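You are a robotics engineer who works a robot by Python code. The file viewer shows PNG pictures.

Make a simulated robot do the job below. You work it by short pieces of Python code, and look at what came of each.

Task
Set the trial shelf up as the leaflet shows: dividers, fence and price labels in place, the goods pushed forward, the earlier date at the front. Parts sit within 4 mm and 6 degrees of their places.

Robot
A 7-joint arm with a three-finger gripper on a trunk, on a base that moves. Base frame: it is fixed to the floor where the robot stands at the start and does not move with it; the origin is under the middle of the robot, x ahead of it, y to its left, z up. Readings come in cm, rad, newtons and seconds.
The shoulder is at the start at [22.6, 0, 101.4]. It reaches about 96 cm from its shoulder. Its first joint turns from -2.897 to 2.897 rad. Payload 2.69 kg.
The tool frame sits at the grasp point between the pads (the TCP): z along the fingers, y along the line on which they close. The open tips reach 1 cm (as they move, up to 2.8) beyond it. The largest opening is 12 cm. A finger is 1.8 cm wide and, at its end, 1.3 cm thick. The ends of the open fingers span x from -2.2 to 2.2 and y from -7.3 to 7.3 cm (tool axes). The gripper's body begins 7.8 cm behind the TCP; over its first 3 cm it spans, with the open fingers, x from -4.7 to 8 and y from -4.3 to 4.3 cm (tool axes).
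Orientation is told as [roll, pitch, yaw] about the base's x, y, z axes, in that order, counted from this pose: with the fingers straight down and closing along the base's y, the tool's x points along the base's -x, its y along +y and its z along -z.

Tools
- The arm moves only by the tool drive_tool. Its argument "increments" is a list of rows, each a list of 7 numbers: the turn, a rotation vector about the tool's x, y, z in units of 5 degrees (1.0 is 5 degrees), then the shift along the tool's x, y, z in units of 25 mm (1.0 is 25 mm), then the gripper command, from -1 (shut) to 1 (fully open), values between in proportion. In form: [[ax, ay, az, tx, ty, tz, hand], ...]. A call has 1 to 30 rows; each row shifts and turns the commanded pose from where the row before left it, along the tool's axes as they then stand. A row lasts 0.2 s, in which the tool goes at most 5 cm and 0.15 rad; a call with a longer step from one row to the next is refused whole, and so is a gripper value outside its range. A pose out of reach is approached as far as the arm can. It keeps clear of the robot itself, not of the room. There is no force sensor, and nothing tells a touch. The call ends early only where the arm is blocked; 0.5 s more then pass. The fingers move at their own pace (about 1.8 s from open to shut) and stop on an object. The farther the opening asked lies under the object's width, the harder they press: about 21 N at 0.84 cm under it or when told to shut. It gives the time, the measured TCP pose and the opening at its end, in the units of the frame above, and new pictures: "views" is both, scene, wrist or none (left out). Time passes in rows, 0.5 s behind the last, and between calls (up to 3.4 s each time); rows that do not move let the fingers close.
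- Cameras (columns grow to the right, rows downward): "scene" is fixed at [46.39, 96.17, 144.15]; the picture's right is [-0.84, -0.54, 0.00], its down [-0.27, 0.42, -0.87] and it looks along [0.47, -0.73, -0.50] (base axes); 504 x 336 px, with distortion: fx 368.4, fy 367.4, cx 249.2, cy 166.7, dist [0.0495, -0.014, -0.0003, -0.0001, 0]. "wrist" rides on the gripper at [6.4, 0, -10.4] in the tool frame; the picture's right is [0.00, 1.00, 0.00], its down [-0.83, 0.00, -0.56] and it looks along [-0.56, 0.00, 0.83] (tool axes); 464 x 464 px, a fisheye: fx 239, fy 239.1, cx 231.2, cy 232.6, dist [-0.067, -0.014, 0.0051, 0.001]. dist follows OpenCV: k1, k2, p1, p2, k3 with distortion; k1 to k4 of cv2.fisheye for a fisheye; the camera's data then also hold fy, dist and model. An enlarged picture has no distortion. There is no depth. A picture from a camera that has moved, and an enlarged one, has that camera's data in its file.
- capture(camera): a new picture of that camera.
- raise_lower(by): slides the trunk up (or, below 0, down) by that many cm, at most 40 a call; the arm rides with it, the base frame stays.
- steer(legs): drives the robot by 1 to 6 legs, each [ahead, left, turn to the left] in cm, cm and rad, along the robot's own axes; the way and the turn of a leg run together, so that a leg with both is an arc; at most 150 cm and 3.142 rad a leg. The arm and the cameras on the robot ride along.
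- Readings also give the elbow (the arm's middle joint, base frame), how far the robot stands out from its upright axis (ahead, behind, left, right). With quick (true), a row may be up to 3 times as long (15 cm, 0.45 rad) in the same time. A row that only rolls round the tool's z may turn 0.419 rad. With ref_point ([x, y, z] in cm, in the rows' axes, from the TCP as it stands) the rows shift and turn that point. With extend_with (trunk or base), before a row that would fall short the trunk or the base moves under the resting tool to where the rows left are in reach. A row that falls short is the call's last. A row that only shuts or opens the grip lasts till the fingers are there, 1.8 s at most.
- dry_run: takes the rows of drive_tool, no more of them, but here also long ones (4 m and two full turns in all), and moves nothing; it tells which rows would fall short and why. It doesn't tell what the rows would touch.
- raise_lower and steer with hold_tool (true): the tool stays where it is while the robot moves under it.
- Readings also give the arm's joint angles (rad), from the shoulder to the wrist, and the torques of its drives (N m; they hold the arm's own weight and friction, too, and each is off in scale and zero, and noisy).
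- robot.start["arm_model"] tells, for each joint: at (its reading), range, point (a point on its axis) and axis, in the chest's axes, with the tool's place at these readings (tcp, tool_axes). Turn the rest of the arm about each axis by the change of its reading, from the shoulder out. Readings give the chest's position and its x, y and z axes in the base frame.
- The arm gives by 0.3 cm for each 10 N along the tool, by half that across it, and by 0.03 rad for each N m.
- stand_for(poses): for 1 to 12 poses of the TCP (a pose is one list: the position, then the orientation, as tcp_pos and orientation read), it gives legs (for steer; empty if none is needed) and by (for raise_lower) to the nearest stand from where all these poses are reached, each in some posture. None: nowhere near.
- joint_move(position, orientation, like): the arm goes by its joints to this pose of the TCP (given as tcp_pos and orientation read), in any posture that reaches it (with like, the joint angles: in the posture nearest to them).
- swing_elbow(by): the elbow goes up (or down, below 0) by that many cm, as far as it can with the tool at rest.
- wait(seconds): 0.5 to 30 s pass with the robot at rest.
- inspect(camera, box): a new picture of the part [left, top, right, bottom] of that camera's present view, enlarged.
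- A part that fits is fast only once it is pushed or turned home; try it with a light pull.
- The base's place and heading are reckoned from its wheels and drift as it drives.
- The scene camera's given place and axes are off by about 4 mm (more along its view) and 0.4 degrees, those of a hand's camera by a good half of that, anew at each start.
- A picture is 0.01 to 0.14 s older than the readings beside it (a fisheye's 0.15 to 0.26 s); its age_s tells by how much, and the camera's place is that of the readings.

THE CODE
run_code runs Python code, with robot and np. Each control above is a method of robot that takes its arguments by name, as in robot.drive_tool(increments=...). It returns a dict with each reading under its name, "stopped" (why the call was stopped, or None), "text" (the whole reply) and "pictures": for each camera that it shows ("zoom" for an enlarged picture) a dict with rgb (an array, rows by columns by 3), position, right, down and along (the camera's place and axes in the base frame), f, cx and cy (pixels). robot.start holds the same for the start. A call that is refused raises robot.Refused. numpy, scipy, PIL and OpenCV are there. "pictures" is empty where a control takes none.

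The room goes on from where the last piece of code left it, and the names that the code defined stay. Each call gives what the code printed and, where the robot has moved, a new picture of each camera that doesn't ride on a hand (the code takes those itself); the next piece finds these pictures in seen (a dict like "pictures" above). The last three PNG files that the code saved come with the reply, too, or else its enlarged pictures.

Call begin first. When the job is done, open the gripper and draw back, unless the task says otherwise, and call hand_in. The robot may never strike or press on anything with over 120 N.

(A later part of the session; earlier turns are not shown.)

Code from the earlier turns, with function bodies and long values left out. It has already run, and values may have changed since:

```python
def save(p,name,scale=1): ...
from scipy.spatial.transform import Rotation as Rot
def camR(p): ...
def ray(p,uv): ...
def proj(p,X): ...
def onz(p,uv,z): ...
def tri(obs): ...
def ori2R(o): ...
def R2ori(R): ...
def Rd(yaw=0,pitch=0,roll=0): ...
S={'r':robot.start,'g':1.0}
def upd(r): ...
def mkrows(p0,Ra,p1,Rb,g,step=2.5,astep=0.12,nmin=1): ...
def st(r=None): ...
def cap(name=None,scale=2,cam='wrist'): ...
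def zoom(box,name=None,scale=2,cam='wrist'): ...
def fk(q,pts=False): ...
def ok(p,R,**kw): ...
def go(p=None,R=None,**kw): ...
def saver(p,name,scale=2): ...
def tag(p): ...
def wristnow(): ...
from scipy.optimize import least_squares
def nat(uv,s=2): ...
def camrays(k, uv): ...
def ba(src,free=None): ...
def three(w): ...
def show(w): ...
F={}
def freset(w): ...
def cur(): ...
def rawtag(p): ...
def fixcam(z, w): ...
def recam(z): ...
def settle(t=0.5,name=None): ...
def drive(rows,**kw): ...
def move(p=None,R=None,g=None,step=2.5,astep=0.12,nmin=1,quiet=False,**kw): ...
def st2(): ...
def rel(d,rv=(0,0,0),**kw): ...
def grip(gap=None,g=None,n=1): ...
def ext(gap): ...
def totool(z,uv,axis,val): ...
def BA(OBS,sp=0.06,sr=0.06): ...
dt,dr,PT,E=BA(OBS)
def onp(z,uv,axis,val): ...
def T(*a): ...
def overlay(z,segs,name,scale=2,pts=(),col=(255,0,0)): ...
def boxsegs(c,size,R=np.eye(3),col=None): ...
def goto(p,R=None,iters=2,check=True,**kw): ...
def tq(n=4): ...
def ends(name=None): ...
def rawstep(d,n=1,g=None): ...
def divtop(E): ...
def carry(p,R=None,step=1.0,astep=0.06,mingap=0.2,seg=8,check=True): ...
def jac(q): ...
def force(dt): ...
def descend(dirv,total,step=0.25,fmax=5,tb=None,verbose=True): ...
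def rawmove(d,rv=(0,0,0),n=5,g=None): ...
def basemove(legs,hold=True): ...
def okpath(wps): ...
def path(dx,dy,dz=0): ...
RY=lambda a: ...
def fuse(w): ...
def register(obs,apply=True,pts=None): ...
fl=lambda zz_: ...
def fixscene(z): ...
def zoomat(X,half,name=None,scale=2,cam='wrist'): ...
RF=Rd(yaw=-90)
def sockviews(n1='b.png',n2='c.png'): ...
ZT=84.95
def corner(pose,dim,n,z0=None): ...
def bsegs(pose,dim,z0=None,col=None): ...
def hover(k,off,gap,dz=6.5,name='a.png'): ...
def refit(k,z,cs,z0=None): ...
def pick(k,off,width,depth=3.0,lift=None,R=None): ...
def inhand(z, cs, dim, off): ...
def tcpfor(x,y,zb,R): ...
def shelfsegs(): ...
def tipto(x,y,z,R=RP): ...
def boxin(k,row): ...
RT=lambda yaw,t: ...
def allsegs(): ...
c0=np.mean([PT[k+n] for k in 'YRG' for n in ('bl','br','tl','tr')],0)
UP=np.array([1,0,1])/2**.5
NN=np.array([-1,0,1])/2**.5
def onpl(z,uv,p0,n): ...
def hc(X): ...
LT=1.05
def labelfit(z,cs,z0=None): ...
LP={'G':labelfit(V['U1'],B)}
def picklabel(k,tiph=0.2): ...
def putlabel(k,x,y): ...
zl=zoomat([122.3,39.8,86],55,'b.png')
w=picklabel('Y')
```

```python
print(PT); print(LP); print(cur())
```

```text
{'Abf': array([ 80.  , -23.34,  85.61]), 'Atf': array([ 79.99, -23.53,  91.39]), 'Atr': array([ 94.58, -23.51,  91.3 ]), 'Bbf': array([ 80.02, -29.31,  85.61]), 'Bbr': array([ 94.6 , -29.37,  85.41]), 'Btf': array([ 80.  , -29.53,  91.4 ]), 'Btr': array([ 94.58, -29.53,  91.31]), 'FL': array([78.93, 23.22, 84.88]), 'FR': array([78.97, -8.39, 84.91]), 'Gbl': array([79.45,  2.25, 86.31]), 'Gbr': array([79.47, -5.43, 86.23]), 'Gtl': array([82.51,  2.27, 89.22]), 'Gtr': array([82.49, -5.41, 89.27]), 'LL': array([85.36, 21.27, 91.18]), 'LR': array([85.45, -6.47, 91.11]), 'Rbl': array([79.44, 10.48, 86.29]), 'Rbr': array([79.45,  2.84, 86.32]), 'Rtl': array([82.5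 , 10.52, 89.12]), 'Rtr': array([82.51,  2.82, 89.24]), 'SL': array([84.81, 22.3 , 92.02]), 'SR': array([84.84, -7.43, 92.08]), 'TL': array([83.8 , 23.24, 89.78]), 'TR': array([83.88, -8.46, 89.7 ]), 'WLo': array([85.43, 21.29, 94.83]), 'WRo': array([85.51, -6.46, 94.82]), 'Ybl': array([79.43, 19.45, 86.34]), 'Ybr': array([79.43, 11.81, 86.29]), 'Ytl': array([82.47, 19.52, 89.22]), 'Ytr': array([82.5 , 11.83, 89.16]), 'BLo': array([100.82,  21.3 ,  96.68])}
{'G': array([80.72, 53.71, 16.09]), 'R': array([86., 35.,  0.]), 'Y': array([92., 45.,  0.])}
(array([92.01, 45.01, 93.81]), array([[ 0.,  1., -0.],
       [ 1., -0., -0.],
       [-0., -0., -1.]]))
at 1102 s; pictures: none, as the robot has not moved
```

```python
go([88,42,104],RF,quiet=True)
basemove([[-22,0,0]]); st2()
print(S['r']['elbow'])
RP=RY(-45)@RF; print(RP)
HC={'Y':np.array([80.96,15.65,87.75]),'R':np.array([80.97,6.67,87.75]),'G':np.array([80.98,-1.58,87.76])}
for k in 'YRG':
    print(k,okpath([([LP[k][0],LP[k][1],88.2],Rd(yaw=LP[k][2]-90)),([LP[k][0],LP[k][1],96],RF),([76,32,97],RP),(HC[k]+NN*9,RP),(HC[k]+NN*2.5,RP)]))
save(S['w'],'w.png')
```

```text
[11.19, 28.14, -0.012] None [87.29, 42.12, 103.84]
innovation [-0.32 -0.05  0.03] [ 0.07 -0.01 -0.09]
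t 1110.1 P [ 87.7   41.98 103.93] ori [ -0.11  -0.09 -90.09] gap 5.04 q [ 0.47  1.94 -1.38  1.38 -1.23  1.82 -0.59] inn [-0.08  0.04 -0.07] [ 0.05 -0.02 -0.02]
[64.83, 15.42, 117.35]
[[-0.    0.71  0.71]
 [ 1.    0.    0.  ]
 [-0.    0.71 -0.71]]
Y would fall short: row 19, 20, 21, 22, 23 (row 19: joint 4 at its end (1 is at the shoulder); short by 3.0 cm and 0.0 rad; another posture of the arm reaches the last pose; with extend_with the robot looks for a place from which the rows are in reach)
R would fall short: row 19, 20, 21 (row 19: joint 4 at its end (1 is at the shoulder); short by 4.5 cm and 0.0 rad; another posture of the arm reaches the last pose; with extend_with the robot looks for a place from which the rows are in reach)
G would fall short: row 19, 20 (row 19: joint 4 at its end (1 is at the shoulder); short by 5.8 cm and 0.0 rad; another posture of the arm reaches the last pose; with extend_with the robot looks for a place from which the rows are in reach)
at 1110 s; pictures: scene, w.png
```

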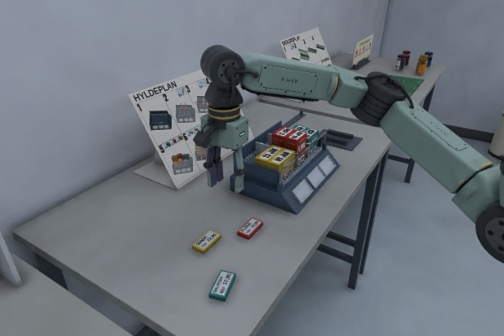

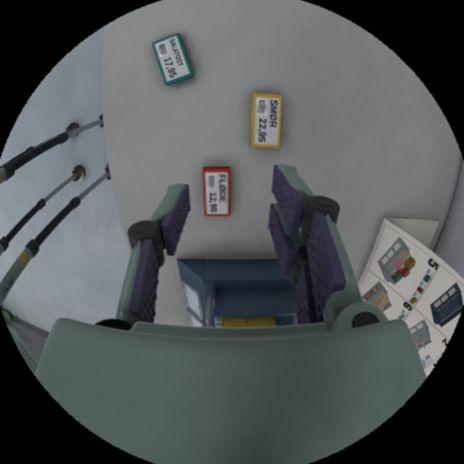

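```python
basemove([[-10,0,0]]); st2()
print(S['r']['elbow'])
for k in 'YRG':
    print(k,okpath([([LP[k][0],LP[k][1],88.2],Rd(yaw=LP[k][2]-90)),([LP[k][0],LP[k][1],96],RF),([76,32,97],RP),(HC[k]+NN*9,RP),(HC[k]+NN*2.5,RP)]))
print(S['r']['text'])
```

```text
[1.62, 28.53, -0.01] None [87.35, 42.11, 103.98]
t 1113.8 P [ 87.79  41.87 104.05] ori [ -0.11  -0.11 -90.14] gap 5.04 q [ 0.19  1.92 -1.5   0.8  -1.36  1.87 -0.93] inn [-0.1   0.02 -0.02] [ 0.04 -0.01 -0.03]
[57.65, 24.35, 116.53]
Y every row is in reach
R every row is in reach
G every row is in reach
clock: 1113.8
tcp_pos: [87.31, 42.11, 104.02]
orientation: [-0.002, -0.001, -1.573]
finger_gap: 5.04
joint angles: [0.192, 1.923, -1.501, 0.796, -1.36, 1.866, -0.932]
joint torques: [-0.03, 26.4, 8.09, -2.74, -0.23, -0.13, 0.11]
elbow: [57.65, 24.35, 116.53]
trunk travel left (down, up): [-61.5, -0.2]
robot x, y, heading: [1.61, 28.53, -0.01]
stands out: [90.8, 30.6, 30.6, 30.6]
chest position: [14.22, 28.05, 103.77]
chest axes: [[0.9999, -0.0124, 0.0], [0.0124, 0.9999, 0.0], [0.0, 0.0, 1.0]]
at 1114 s; pictures: scene
```

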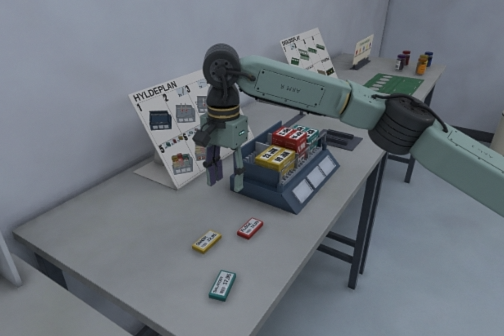

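```python
go([74,32,100],RP,quiet=True,step=2)
goto(HC['R']+NN*11+[0,0,0],RP,iters=1,step=2)
print(S['r']['elbow'])
save(S['w'],'w.png')
z1=zoomat(HC['Y'],75,'z1.png'); z2=zoomat((HC['R']+HC['G'])/2,75,'z2.png')
overlay(z1,[],'z1.png',pts=list(PT.values())); overlay(z2,[],'z2.png',pts=list(PT.values()))
```

```text
innovation [0.04 0.2  0.39] [ 0.23  0.14 -0.32]
innovation [ 0.06 -0.03 -0.2 ] [-0.11 -0.22  0.44]
t 1121.3 P [73.15  6.63 95.54] ori [ 45.1   -0.07 -90.04] gap 5.04 q [ 1.66  1.59 -1.34  2.19 -1.85  1.07 -0.96] inn [-0.07 -0.07  0.01] [-0.14 -0.18 -0.07]
[23.93, -7.99, 105.57]
at 1121 s; pictures: scene, w.png, z1.png, z2.png
```

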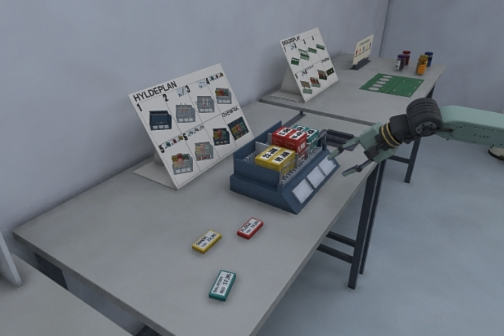

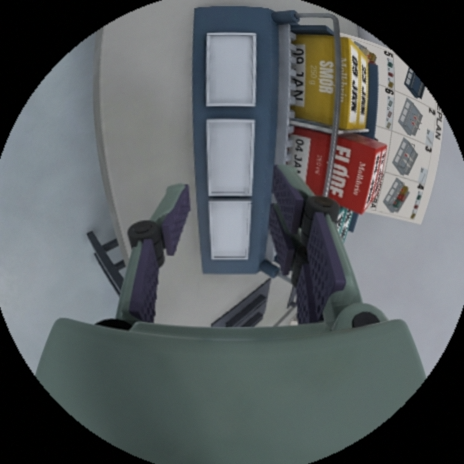

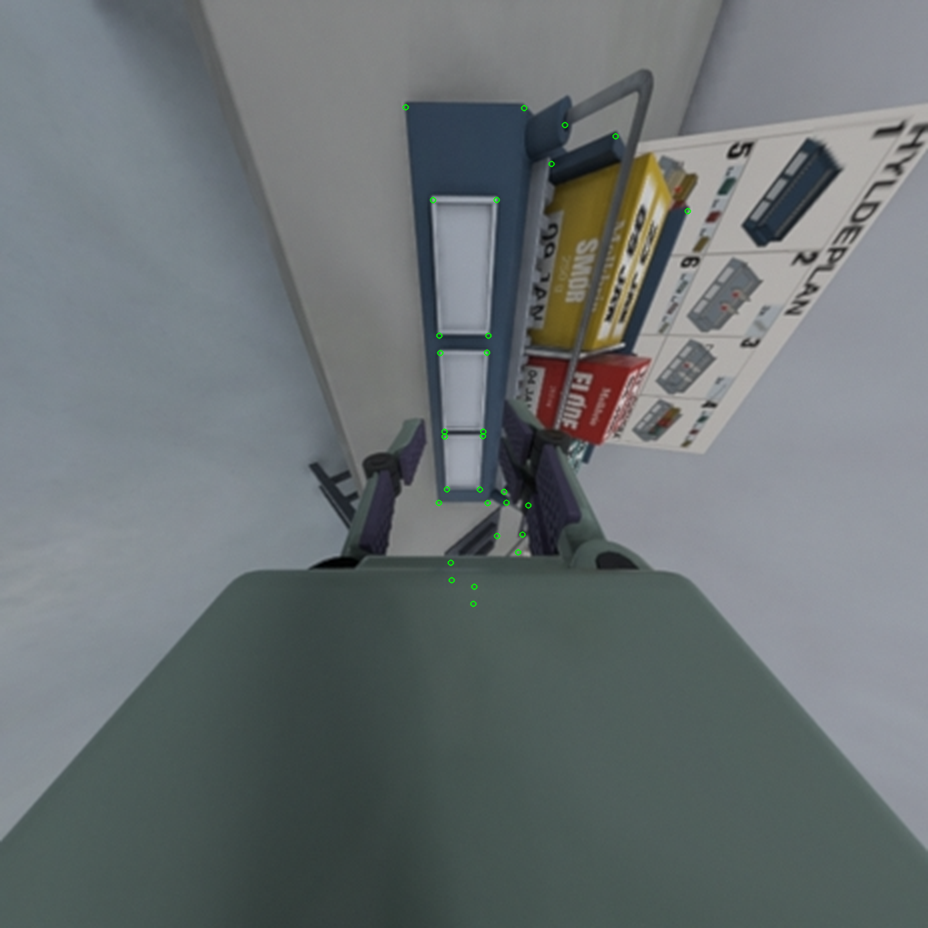

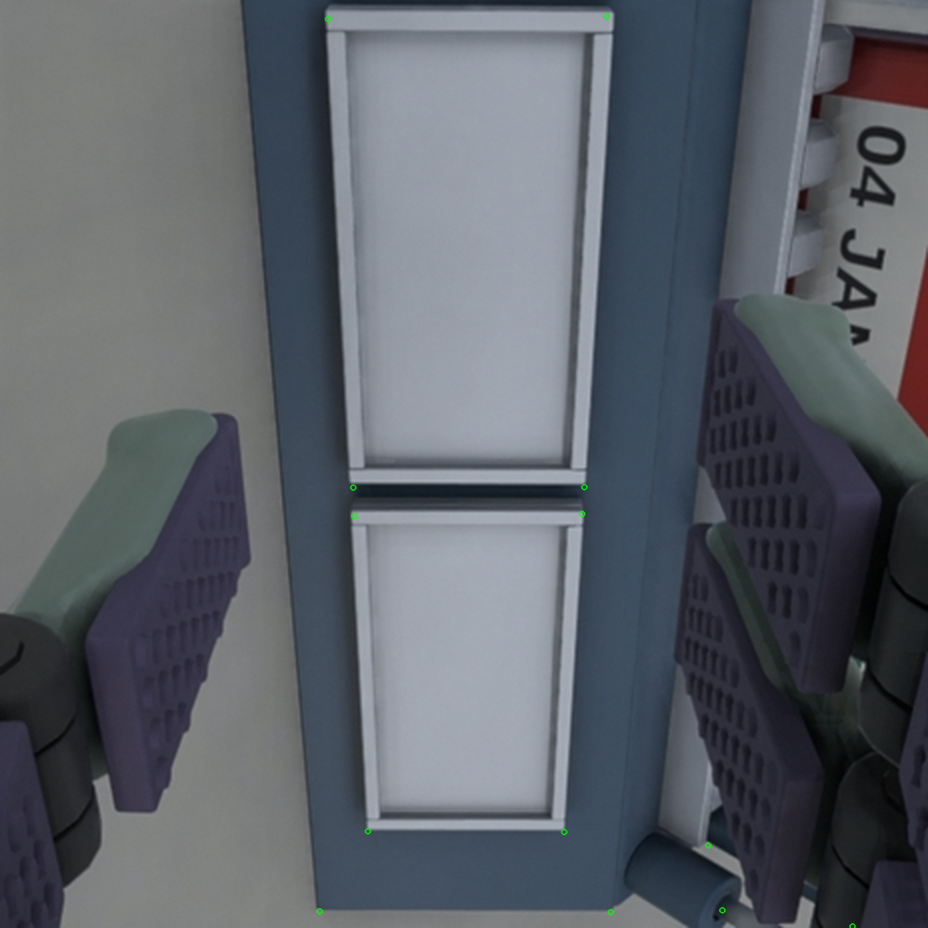

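```python
o2={'Rbl':(327,11),'Rtl':(614,12),'Rbr':(350,483),'Rtr':(586,484),'Gbl':(352,509),'Gtl':(583,509),'Gbr':(367,829),'Gtr':(565,829),'FR':(317,910),'TR':(616,910)}
o1={'FL':(405,102),'TL':(526,103),'Ybl':(431,196),'Ytl':(498,197),'Ybr':(439,335),'Ytr':(489,335)}
register([(z2,o2),(z1,o1)])
for z,o in [(z2,o2),(z1,o1)]:
    for n,uv in o.items():
        if n[0] in 'YRG': print(n,hc(onpl(z,uv,c0,NN)))
inner={'Rbl':(346,31),'Rtl':(594,32),'Rbr':(364,468),'Rtr':(572,469),'Gbl':(366,524),'Gtl':(568,524),'Gbr':(380,819),'Gtr':(552,819)}
for n,uv in inner.items(): print('in',n,hc(onpl(z2,uv,c0,NN)))
go([73,32,100],RP,quiet=True,step=2); print(S['r']['elbow'])
go([80,50,98],Rd(yaw=LP['G'][2]-90),quiet=True,step=2); print(S['r']['elbow'])
goto(np.array([LP['G'][0],LP['G'][1],93.0]),Rd(yaw=LP['G'][2]-90),iters=1,step=1.5)
z=zoomat(np.array([LP['G'][0],LP['G'][1],ZT+LT]),70,'z1.png')
overlay(z,boxsegs([LP['G'][0],LP['G'][1],ZT+LT/2],[3.6,7.0,LT],Rot.from_euler('z',LP['G'][2],degrees=True).as_matrix()),'z1.png')
```

```text
reg [ 0.03 -0.09 -0.08] [-0.15  0.   -0.06] rms 2.777045849233289
Rbl [-2.09 10.49  0.  ]
Rtl [ 2.18 10.5   0.  ]
Rbr [-2.11  2.81  0.  ]
Rtr [2.2  2.81 0.  ]
Gbl [-2.1   2.29  0.  ]
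Gtl [ 2.17  2.31 -0.  ]
Gbr [-2.12 -5.43  0.  ]
Gtr [ 2.2  -5.41  0.  ]
Ybl [-2.15 19.54  0.  ]
Ytl [ 2.23 19.52 -0.  ]
Ybr [-2.08 11.73 -0.  ]
Ytr [ 2.19 11.76  0.  ]
in Rbl [-1.82 10.22  0.  ]
in Rtl [ 1.9  10.23 -0.  ]
in Rbr [-1.84  3.11 -0.  ]
in Rtr [1.93 3.11 0.  ]
in Gbl [-1.85  1.98  0.  ]
in Gtl [1.91 2.   0.  ]
in Gbr [-1.83 -5.15  0.  ]
in Gtr [ 1.9  -5.13 -0.  ]
innovation [-0.23 -0.07  0.19] [-0.06  0.25 -0.2 ]
[42.67, -1.5, 114.91]
innovation [ 0.56 -0.01 -0.22] [ 0.05 -0.06  0.03]
[58.3, 22.58, 114.32]
t 1130.4 P [80.66 53.72 93.03] ori [  0.06   0.02 -73.89] gap 5.04 q [ 0.18  1.79 -1.53  1.22 -1.38  1.68 -0.81] inn [-0.14  0.03  0.06] [ 0.07 -0.12  0.05]
at 1130 s; pictures: scene, z1.png
```

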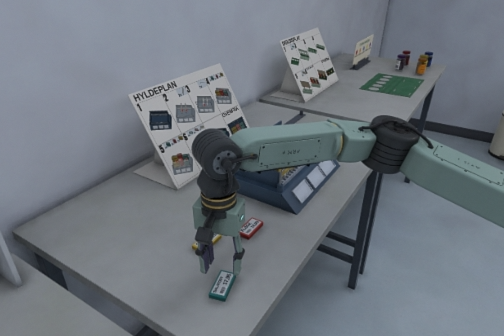

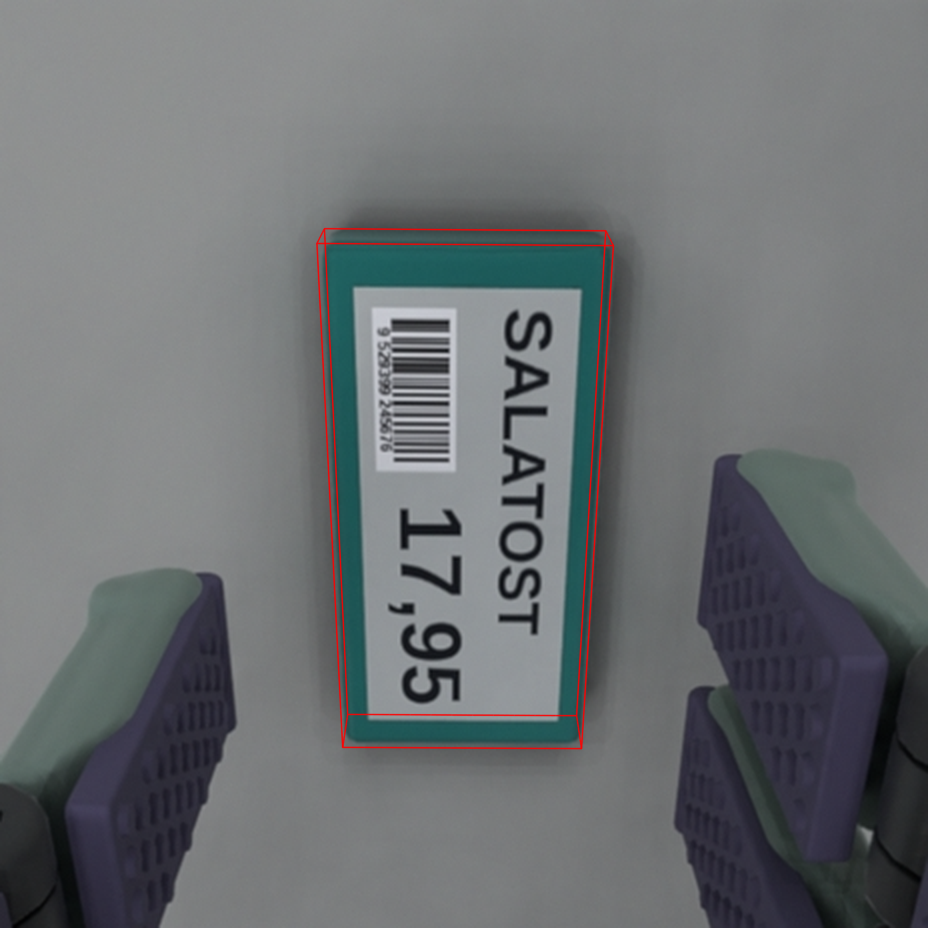

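```python
LP['G']=labelfit(z,{'FL':(353,287),'BL':(582,289),'BR':(558,720),'FR':(368,719)})
for uv in [(326,245),(605,246),(580,742),(347,742)]: print(onp(z,uv,2,ZT+LT))
w=picklabel('G',0.48)
print(S['grz'])
z=zoomat(F['p']+F['R']@np.array([0,0,2.4]),75,'z1.png')
zs=zoomat(F['p']+F['R']@np.array([0,0,2.4]),28,'z2.png',cam='scene')
```

```text
label [80.75 53.71 86.  ] 15.9 6.02 2.83
[78.13 56.59 86.  ]
[81.39 57.54 86.  ]
[83.37 50.94 86.  ]
[80.01 49.95 86.  ]
t 1132.5 P [80.74 53.72 92.27] ori [ -0.07  -0.03 -74.11] gap 5.04 q [ 0.17  1.78 -1.54  1.21 -1.38  1.68 -0.81] inn [-0.03  0.05  0.07] [-0.13  0.19 -0.05]
elbow [59.44, 24.89, 111.29]
t 1136.5 P [80.77 53.69 88.24] ori [  0.09   0.04 -74.11] gap 5.04 q [ 0.19  1.73 -1.57  1.26 -1.42  1.62 -0.79] inn [ 0.06 -0.06 -0.04] [ 0.18 -0.23 -0.04]
elbow [59.57, 23.93, 109.52]
gap 3.61
t 1142.0 P [80.75 53.71 89.71] ori [  0.04   0.01 -74.13] gap 3.61 q [ 0.18  1.75 -1.56  1.24 -1.41  1.64 -0.79] inn [-0.03  0.06 -0.07] [-0.11  0.1  -0.07]
3.2865656695334593
at 1142 s; pictures: scene, z1.png, z2.png
```

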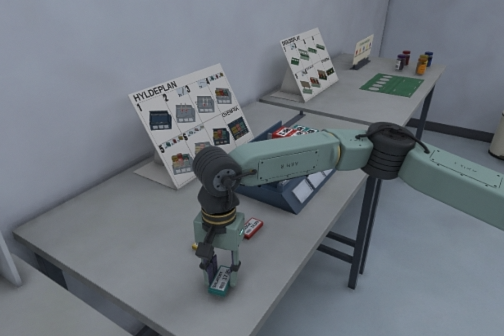

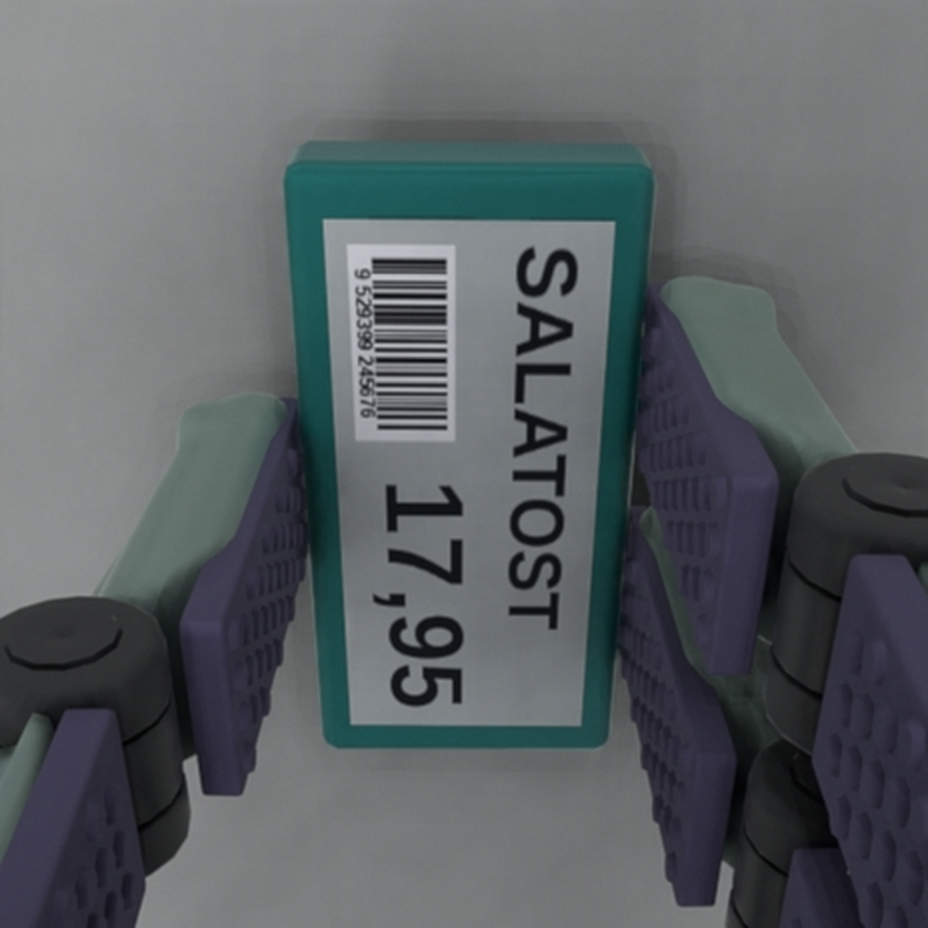

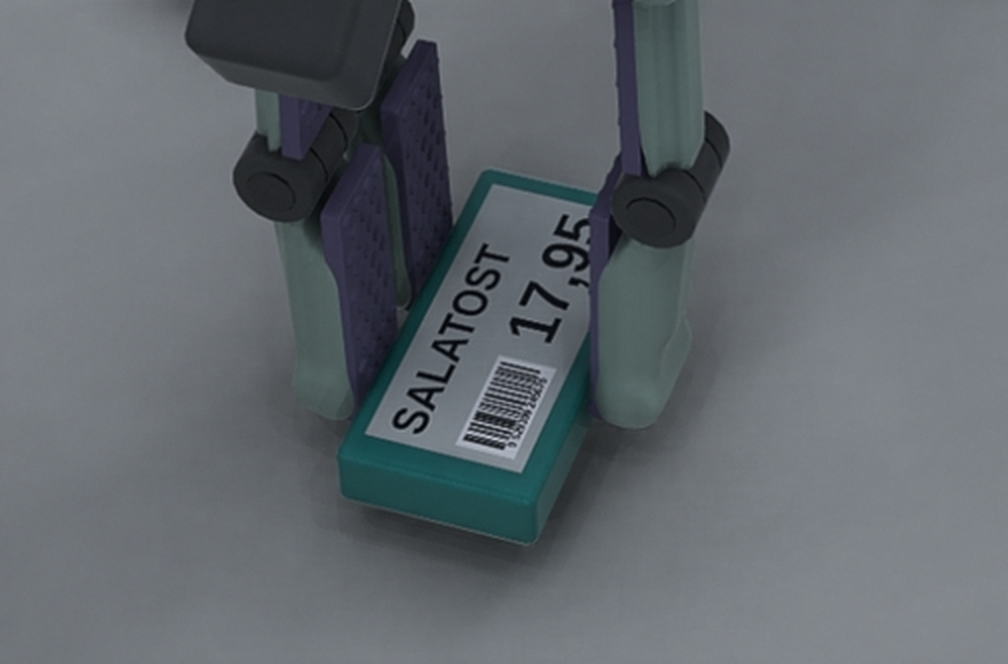

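```python
def rectfit(z,cs,dim,zprior,sig=0.1):
    # rectangle in the tool frame: L=+x(tool), B=+y(tool)
    o=z['Rw'].T@(z['position']-z['P']); sg={'FL':(1,-1),'BL':(1,1),'BR':(-1,1),'FR':(-1,-1)}
    def f(x):
        R=Rot.from_rotvec(x[3:]).as_matrix(); out=[]
        for n,uv in cs.items():
            X=x[:3]+R@np.array([sg[n][0]*dim[0]/2,sg[n][1]*dim[1]/2,0]); out+=list(np.cross(z['Rw'].T@ray(z,nat(uv)),X-o)/0.015)
        return np.r_[out,x[3:]/0.02,(x[2]-zprior)/sig]
    s=least_squares(f,[0,0,zprior,0,0,0]); print('rect',s.x[:3],np.degrees(s.x[3:]),'rms',np.sqrt(np.mean(s.fun**2)).round(2)); return s.x
cs={'FL':(322,219),'BL':(615,222),'BR':(581,726),'FR':(350,725)}
xl=rectfit(z,cs,(6.0,2.8),S['grz']-LT)
for n,uv in cs.items(): print(n,totool(z,nat(uv),2,S['grz']-LT))
for uv in [(285,170),(654,173),(608,747),(324,746)]: print(totool(z,nat(uv),2,S['grz']-LT+0.05))
for uv in [(300,141),(640,145)]: print('bottom',totool(z,nat(uv),2,S['grz']-0.05))
carry([78,48,97],step=1.3,mingap=3.1)
carry([73,30,98],RP,step=1.5,astep=0.07,mingap=3.1); print(S['r']['elbow'])
carry(HC['G']+NN*(S['grz']+6),RP,step=1.5,mingap=3.1); print(S['r']['elbow'])
carry(HC['G']+NN*(S['grz']+2),RP,step=0.8,mingap=3.1); st2()
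z=zoomat(F['p']+F['R']@np.array([0,0,3.0]),75,'z1.png')
zs=zoomat(HC['G']+NN*1,24,'z2.png',cam='scene')
```

```text
rect [0.04 0.01 2.16] [ 0.05 -0.05  0.08] rms 0.26
FL [ 3.03 -1.39  2.24]
BL [3.02 1.43 2.24]
BR [-3.01  1.42  2.24]
FR [-3.02 -1.4   2.24]
[ 3.47 -1.72  2.29]
[3.46 1.77 2.29]
[-3.37  1.78  2.29]
[-3.38 -1.75  2.29]
bottom [ 3.53 -1.68  3.24]
bottom [3.51 1.74 3.24]
[41.14, -2.53, 113.17]
[22.76, -8.06, 104.77]
t 1160.1 P [77.25 -1.53 91.57] ori [ 45.08   0.11 -89.98] gap 3.61 q [ 1.63  1.55 -1.44  1.93 -1.8   0.95 -1.21] inn [0.01 0.09 0.11] [ 0.17 -0.12  0.03]
at 1160 s; pictures: scene, z1.png, z2.png
```

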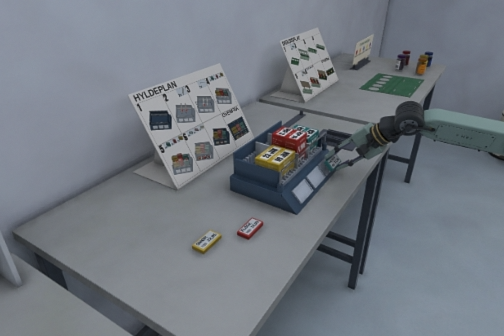

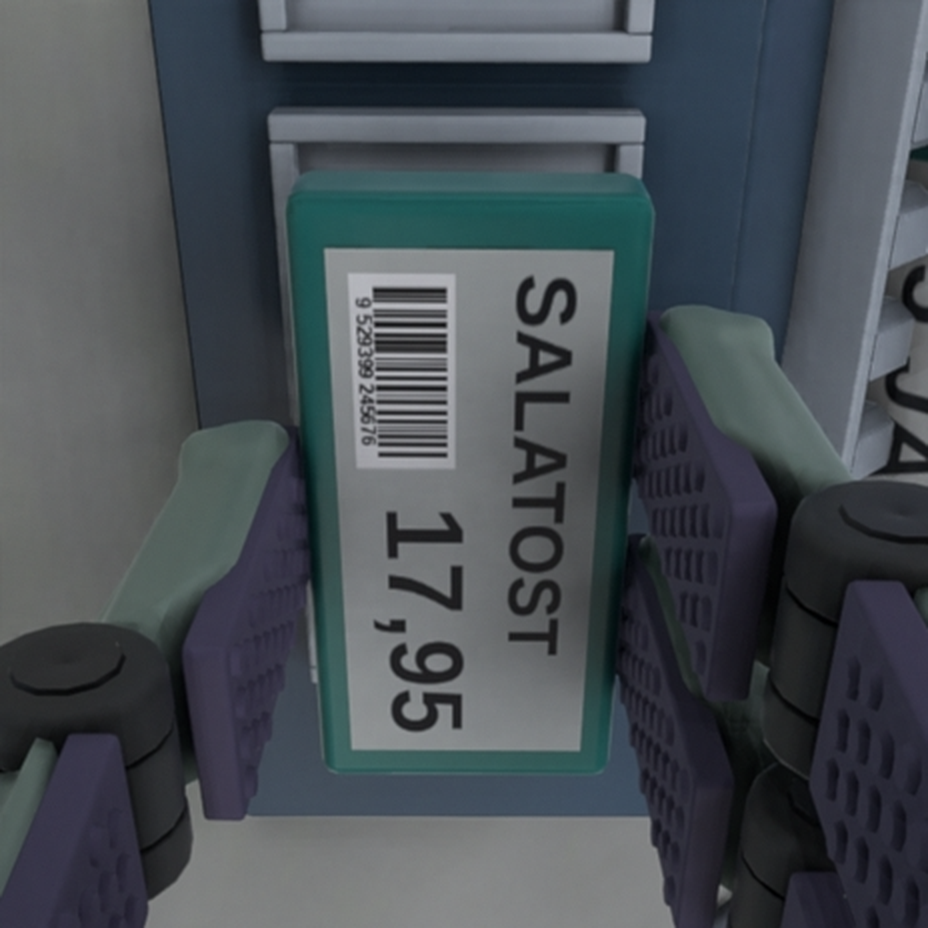

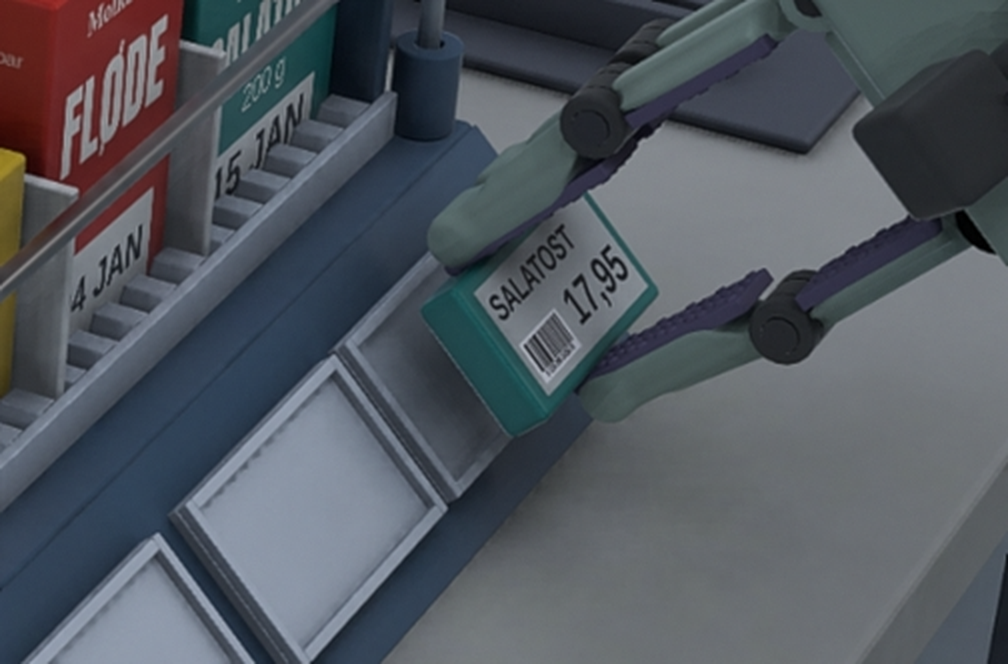

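```python
dz=(F['p']-c0)@NN; print(dz, hc(F['p']))
for n,uv in {'Gbl':(268,113),'Gtl':(645,115),'iGbl':(299,143),'iGtl':(616,145),'Rbr':(263,61),'Rtr':(651,63),'iRbr':(287,32),'iRtr':(627,33),'Gbr~':(312,682)}.items():
    print(n,totool(z,nat(uv),2,dz),hc(onpl(z,uv,c0,NN)))
xl=rectfit(z,{'FL':(324,248),'BL':(614,251),'BR':(580,751),'FR':(351,750)},(6.0,2.8),S['grz']-LT)
# scene overlay
Ls=boxsegs(F['p']+F['R']@np.array([0.03,0.02,S['grz']-LT/2]),[6.9,3.5,LT],F['R'])
def holdsegs():
    out=[]
    for k in 'YRG':
        for d in [(7.7,4.3),(7.13,3.75)]:
            out+=boxsegs(HC[k]+UP*0.04,[d[0],d[1],0.0001],RP,(0,255,0))
    return out
overlay(zs,Ls+holdsegs(),'z2.png'); overlay(z,Ls+holdsegs(),'z1.png')
```

```text
5.329987074638376 [ 0.06 -1.53  5.33]
Gbl [ 3.72 -2.28  5.33] [-2.2  2.2  0. ]
Gtl [3.73 2.03 5.33] [2.1 2.2 0. ]
iGbl [ 3.4  -1.95  5.33] [-1.87  1.89 -0.  ]
iGtl [3.4  1.72 5.33] [ 1.79  1.88 -0.  ]
Rbr [ 4.25 -2.29  5.33] [-2.21  2.74  0.  ]
Rtr [4.26 2.05 5.33] [2.13 2.74 0.  ]
iRbr [ 4.55 -2.    5.33] [-1.92  3.03 -0.  ]
iRtr [4.56 1.76 5.33] [ 1.84  3.04 -0.  ]
Gbr~ [-4.05 -2.27  5.33] [-2.2  -5.56 -0.  ]
rect [0.04 0.02 2.17] [ 0.12 -0.17  0.12] rms 0.23
at 1160 s; pictures: z2.png, z1.png
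```

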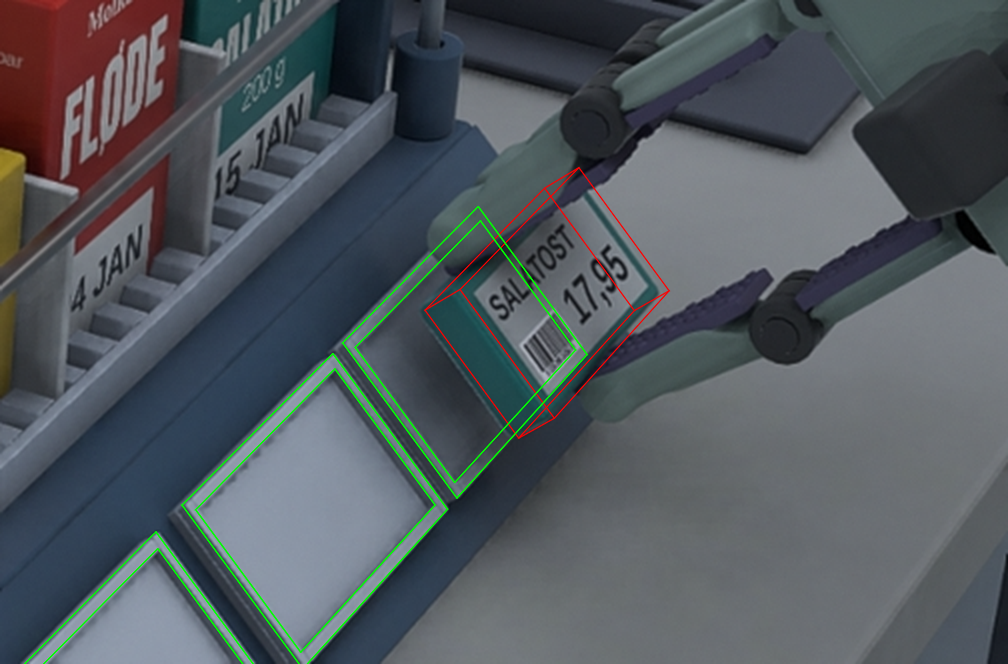

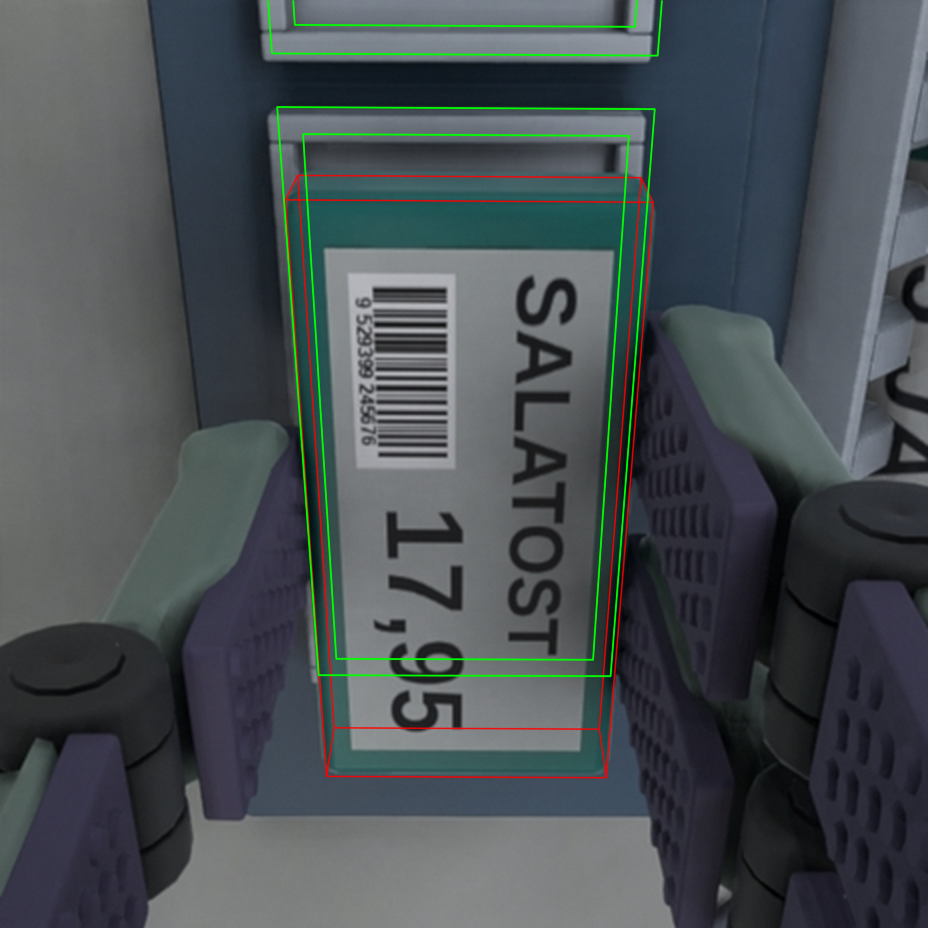

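```python
rawstep(F['R']@np.array([-0.18,-0.14,0])-NN*1.6,5); w=settle(); st2()
print(hc(F['p']))
z=zoomat(F['p']+F['R']@np.array([2.0,0,3.0]),50,'z1.png')
zs=zoomat(HC['G']+NN*0.5,16,'z2.png',cam='scene')
```

```text
t 1161.8 P [78.32 -1.72 90.35] ori [ 45.11   0.13 -89.98] gap 3.61 q [ 1.6   1.53 -1.46  1.9  -1.82  0.94 -1.22] inn [ 0.08 -0.04  0.04] [ 0.04 -0.06 -0.01]
[-0.04 -1.72  3.71]
at 1162 s; pictures: scene, z1.png, z2.png
```

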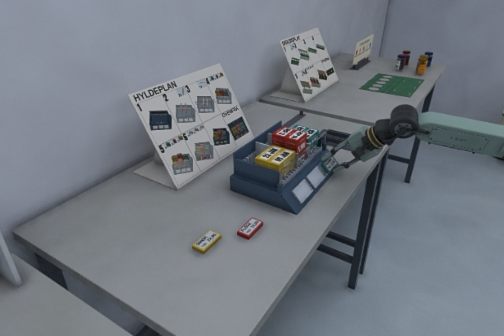

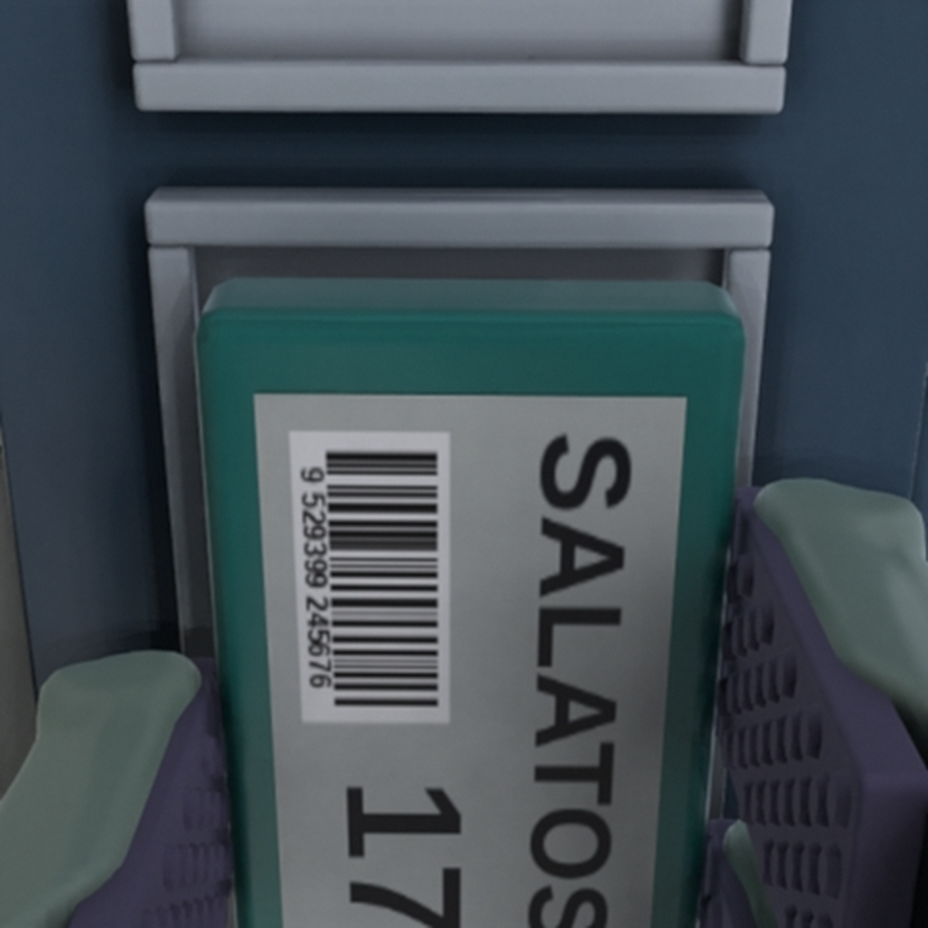

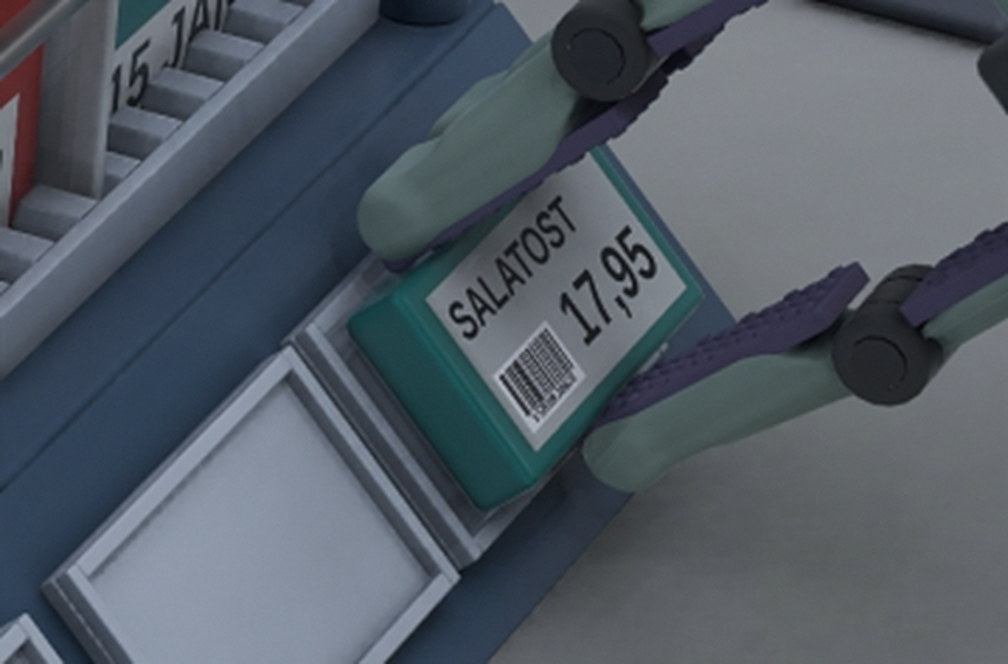

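```python
dz=(F['p']-c0)@NN; print(dz)
for n,uv in {'Gbl':(145,200),'Gtl':(774,204),'iGbl':(193,247),'iGtl':(727,249),'Rbr':(135,110),'Rtr':(784,112),'iRbr':(177,61),'iRtr':(742,63)}.items():
    print(n,totool(z,nat(uv),2,dz))
for uv in [(254,393),(687,397)]: print('disp',totool(z,nat(uv),2,2.17))
for uv in [(197,325),(744,328)]: print('top',totool(z,nat(uv),2,2.25))
for uv in [(213,280),(728,283)]: print('bot',totool(z,nat(uv),2,3.15))
```

```text
3.714630842429208
Gbl [ 3.93 -2.22  3.71]
Gtl [3.94 2.11 3.71]
iGbl [ 3.63 -1.91  3.71]
iGtl [3.64 1.81 3.71]
Rbr [ 4.49 -2.23  3.71]
Rtr [4.51 2.12 3.71]
iRbr [ 4.79 -1.93  3.71]
iRtr [4.8  1.81 3.71]
disp [ 3.05 -1.37  2.17]
disp [3.04 1.43 2.17]
top [ 3.45 -1.72  2.25]
top [3.45 1.77 2.25]
bot [ 3.53 -1.71  3.15]
bot [3.54 1.76 3.15]
at 1162 s; pictures: none, as the robot has not moved
```

```python
rawstep(F['R']@np.array([0.03,-0.08,0]),1); upd(robot.wait(seconds=0.5))
d,f=descend(-NN,1.05,0.15,5); print(d,f,f[:3]@NN,hc(F['p']))
w=settle(); st2(); print(hc(F['p']))
z=zoomat(F['p']+F['R']@np.array([2.0,0,3.0]),50,'z1.png')
zs=zoomat(HC['G']+NN*0.5,16,'z2.png',cam='scene')
```

```text
0.15 cmd [78.37 -1.69 90.19] tcp [78.1  -1.5  90.38] F [ 0.03 -0.25  0.07  0.03  0.04  0.06] gap 3.61
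0.3 cmd [78.48 -1.69 90.08] tcp [78.27 -1.5  90.12] F [-0.11 -0.03  0.36  0.04  0.06  0.07] gap 3.61
0.45 cmd [78.58 -1.69 89.98] tcp [78.28 -1.48 89.98] F [ 1.9   0.16  2.87 -0.05  0.27  0.06] gap 3.61
0.6 cmd [78.69 -1.69 89.87] tcp [78.3  -1.39 90.  ] F [-2.09  1.12  4.48 -0.04 -0.21  0.  ] gap 3.61
0.6 [-2.09  1.12  4.48 -0.04 -0.21  0.  ] 4.650729283270499 [-0.12 -1.69  3.11]
t 1168.2 P [78.63 -1.68 89.95] ori [ 45.1    0.08 -89.96] gap 3.61 q [ 1.59  1.53 -1.47  1.89 -1.83  0.93 -1.22] inn [-0.12  0.02  0.16] [-0.1   0.01  0.04]
[-0.1  -1.68  3.21]
at 1168 s; pictures: scene, z1.png, z2.png
```

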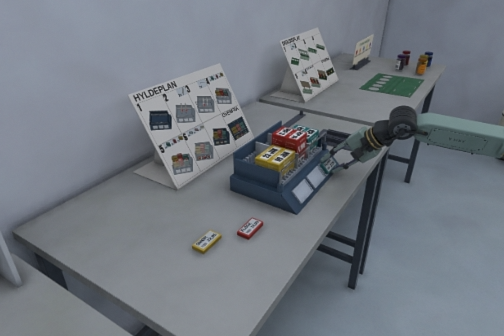

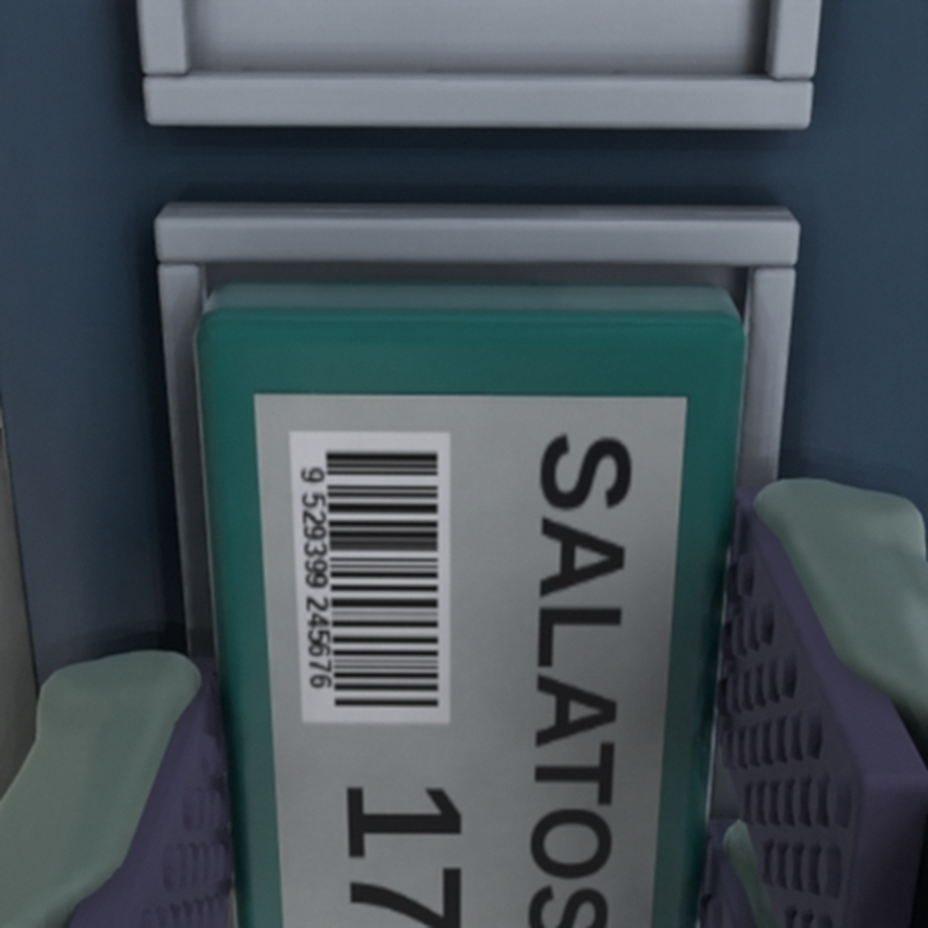

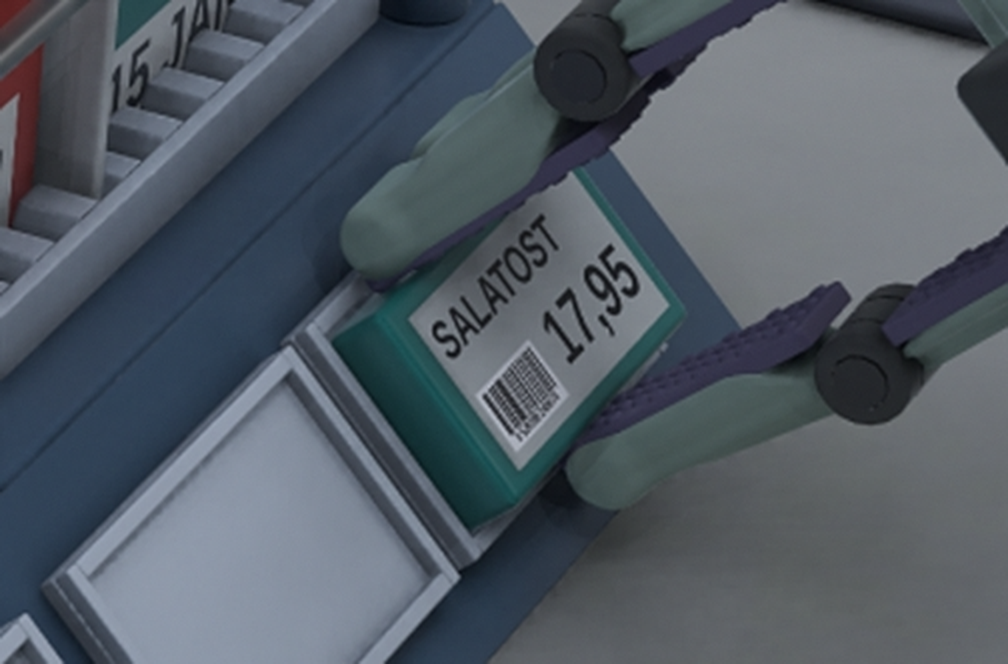

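```python
for dz in (3.25,):
  for n,uv in {'Gbl':(155,217),'Gtl':(800,221),'iGbl':(204,264),'iGtl':(749,267),'Rbr':(145,125),'Rtr':(811,128),'iRbr':(187,74),'iRtr':(769,77)}.items():
    print(n,totool(z,nat(uv),2,dz))
z2=zoomat(F['p']+F['R']@np.array([-3.0,0,3.0]),40,'z1.png')
zs=zoomat(HC['G']+NN*0.3-UP*1.5,10,'z2.png',cam='scene')
```

```text
Gbl [ 3.91 -2.09  3.25]
Gtl [3.91 2.22 3.25]
iGbl [ 3.62 -1.78  3.25]
iGtl [3.62 1.91 3.25]
Rbr [ 4.47 -2.1   3.25]
Rtr [4.48 2.24 3.25]
iRbr [ 4.77 -1.81  3.25]
iRtr [4.77 1.93 3.25]
at 1168 s; pictures: z1.png, z2.png
```

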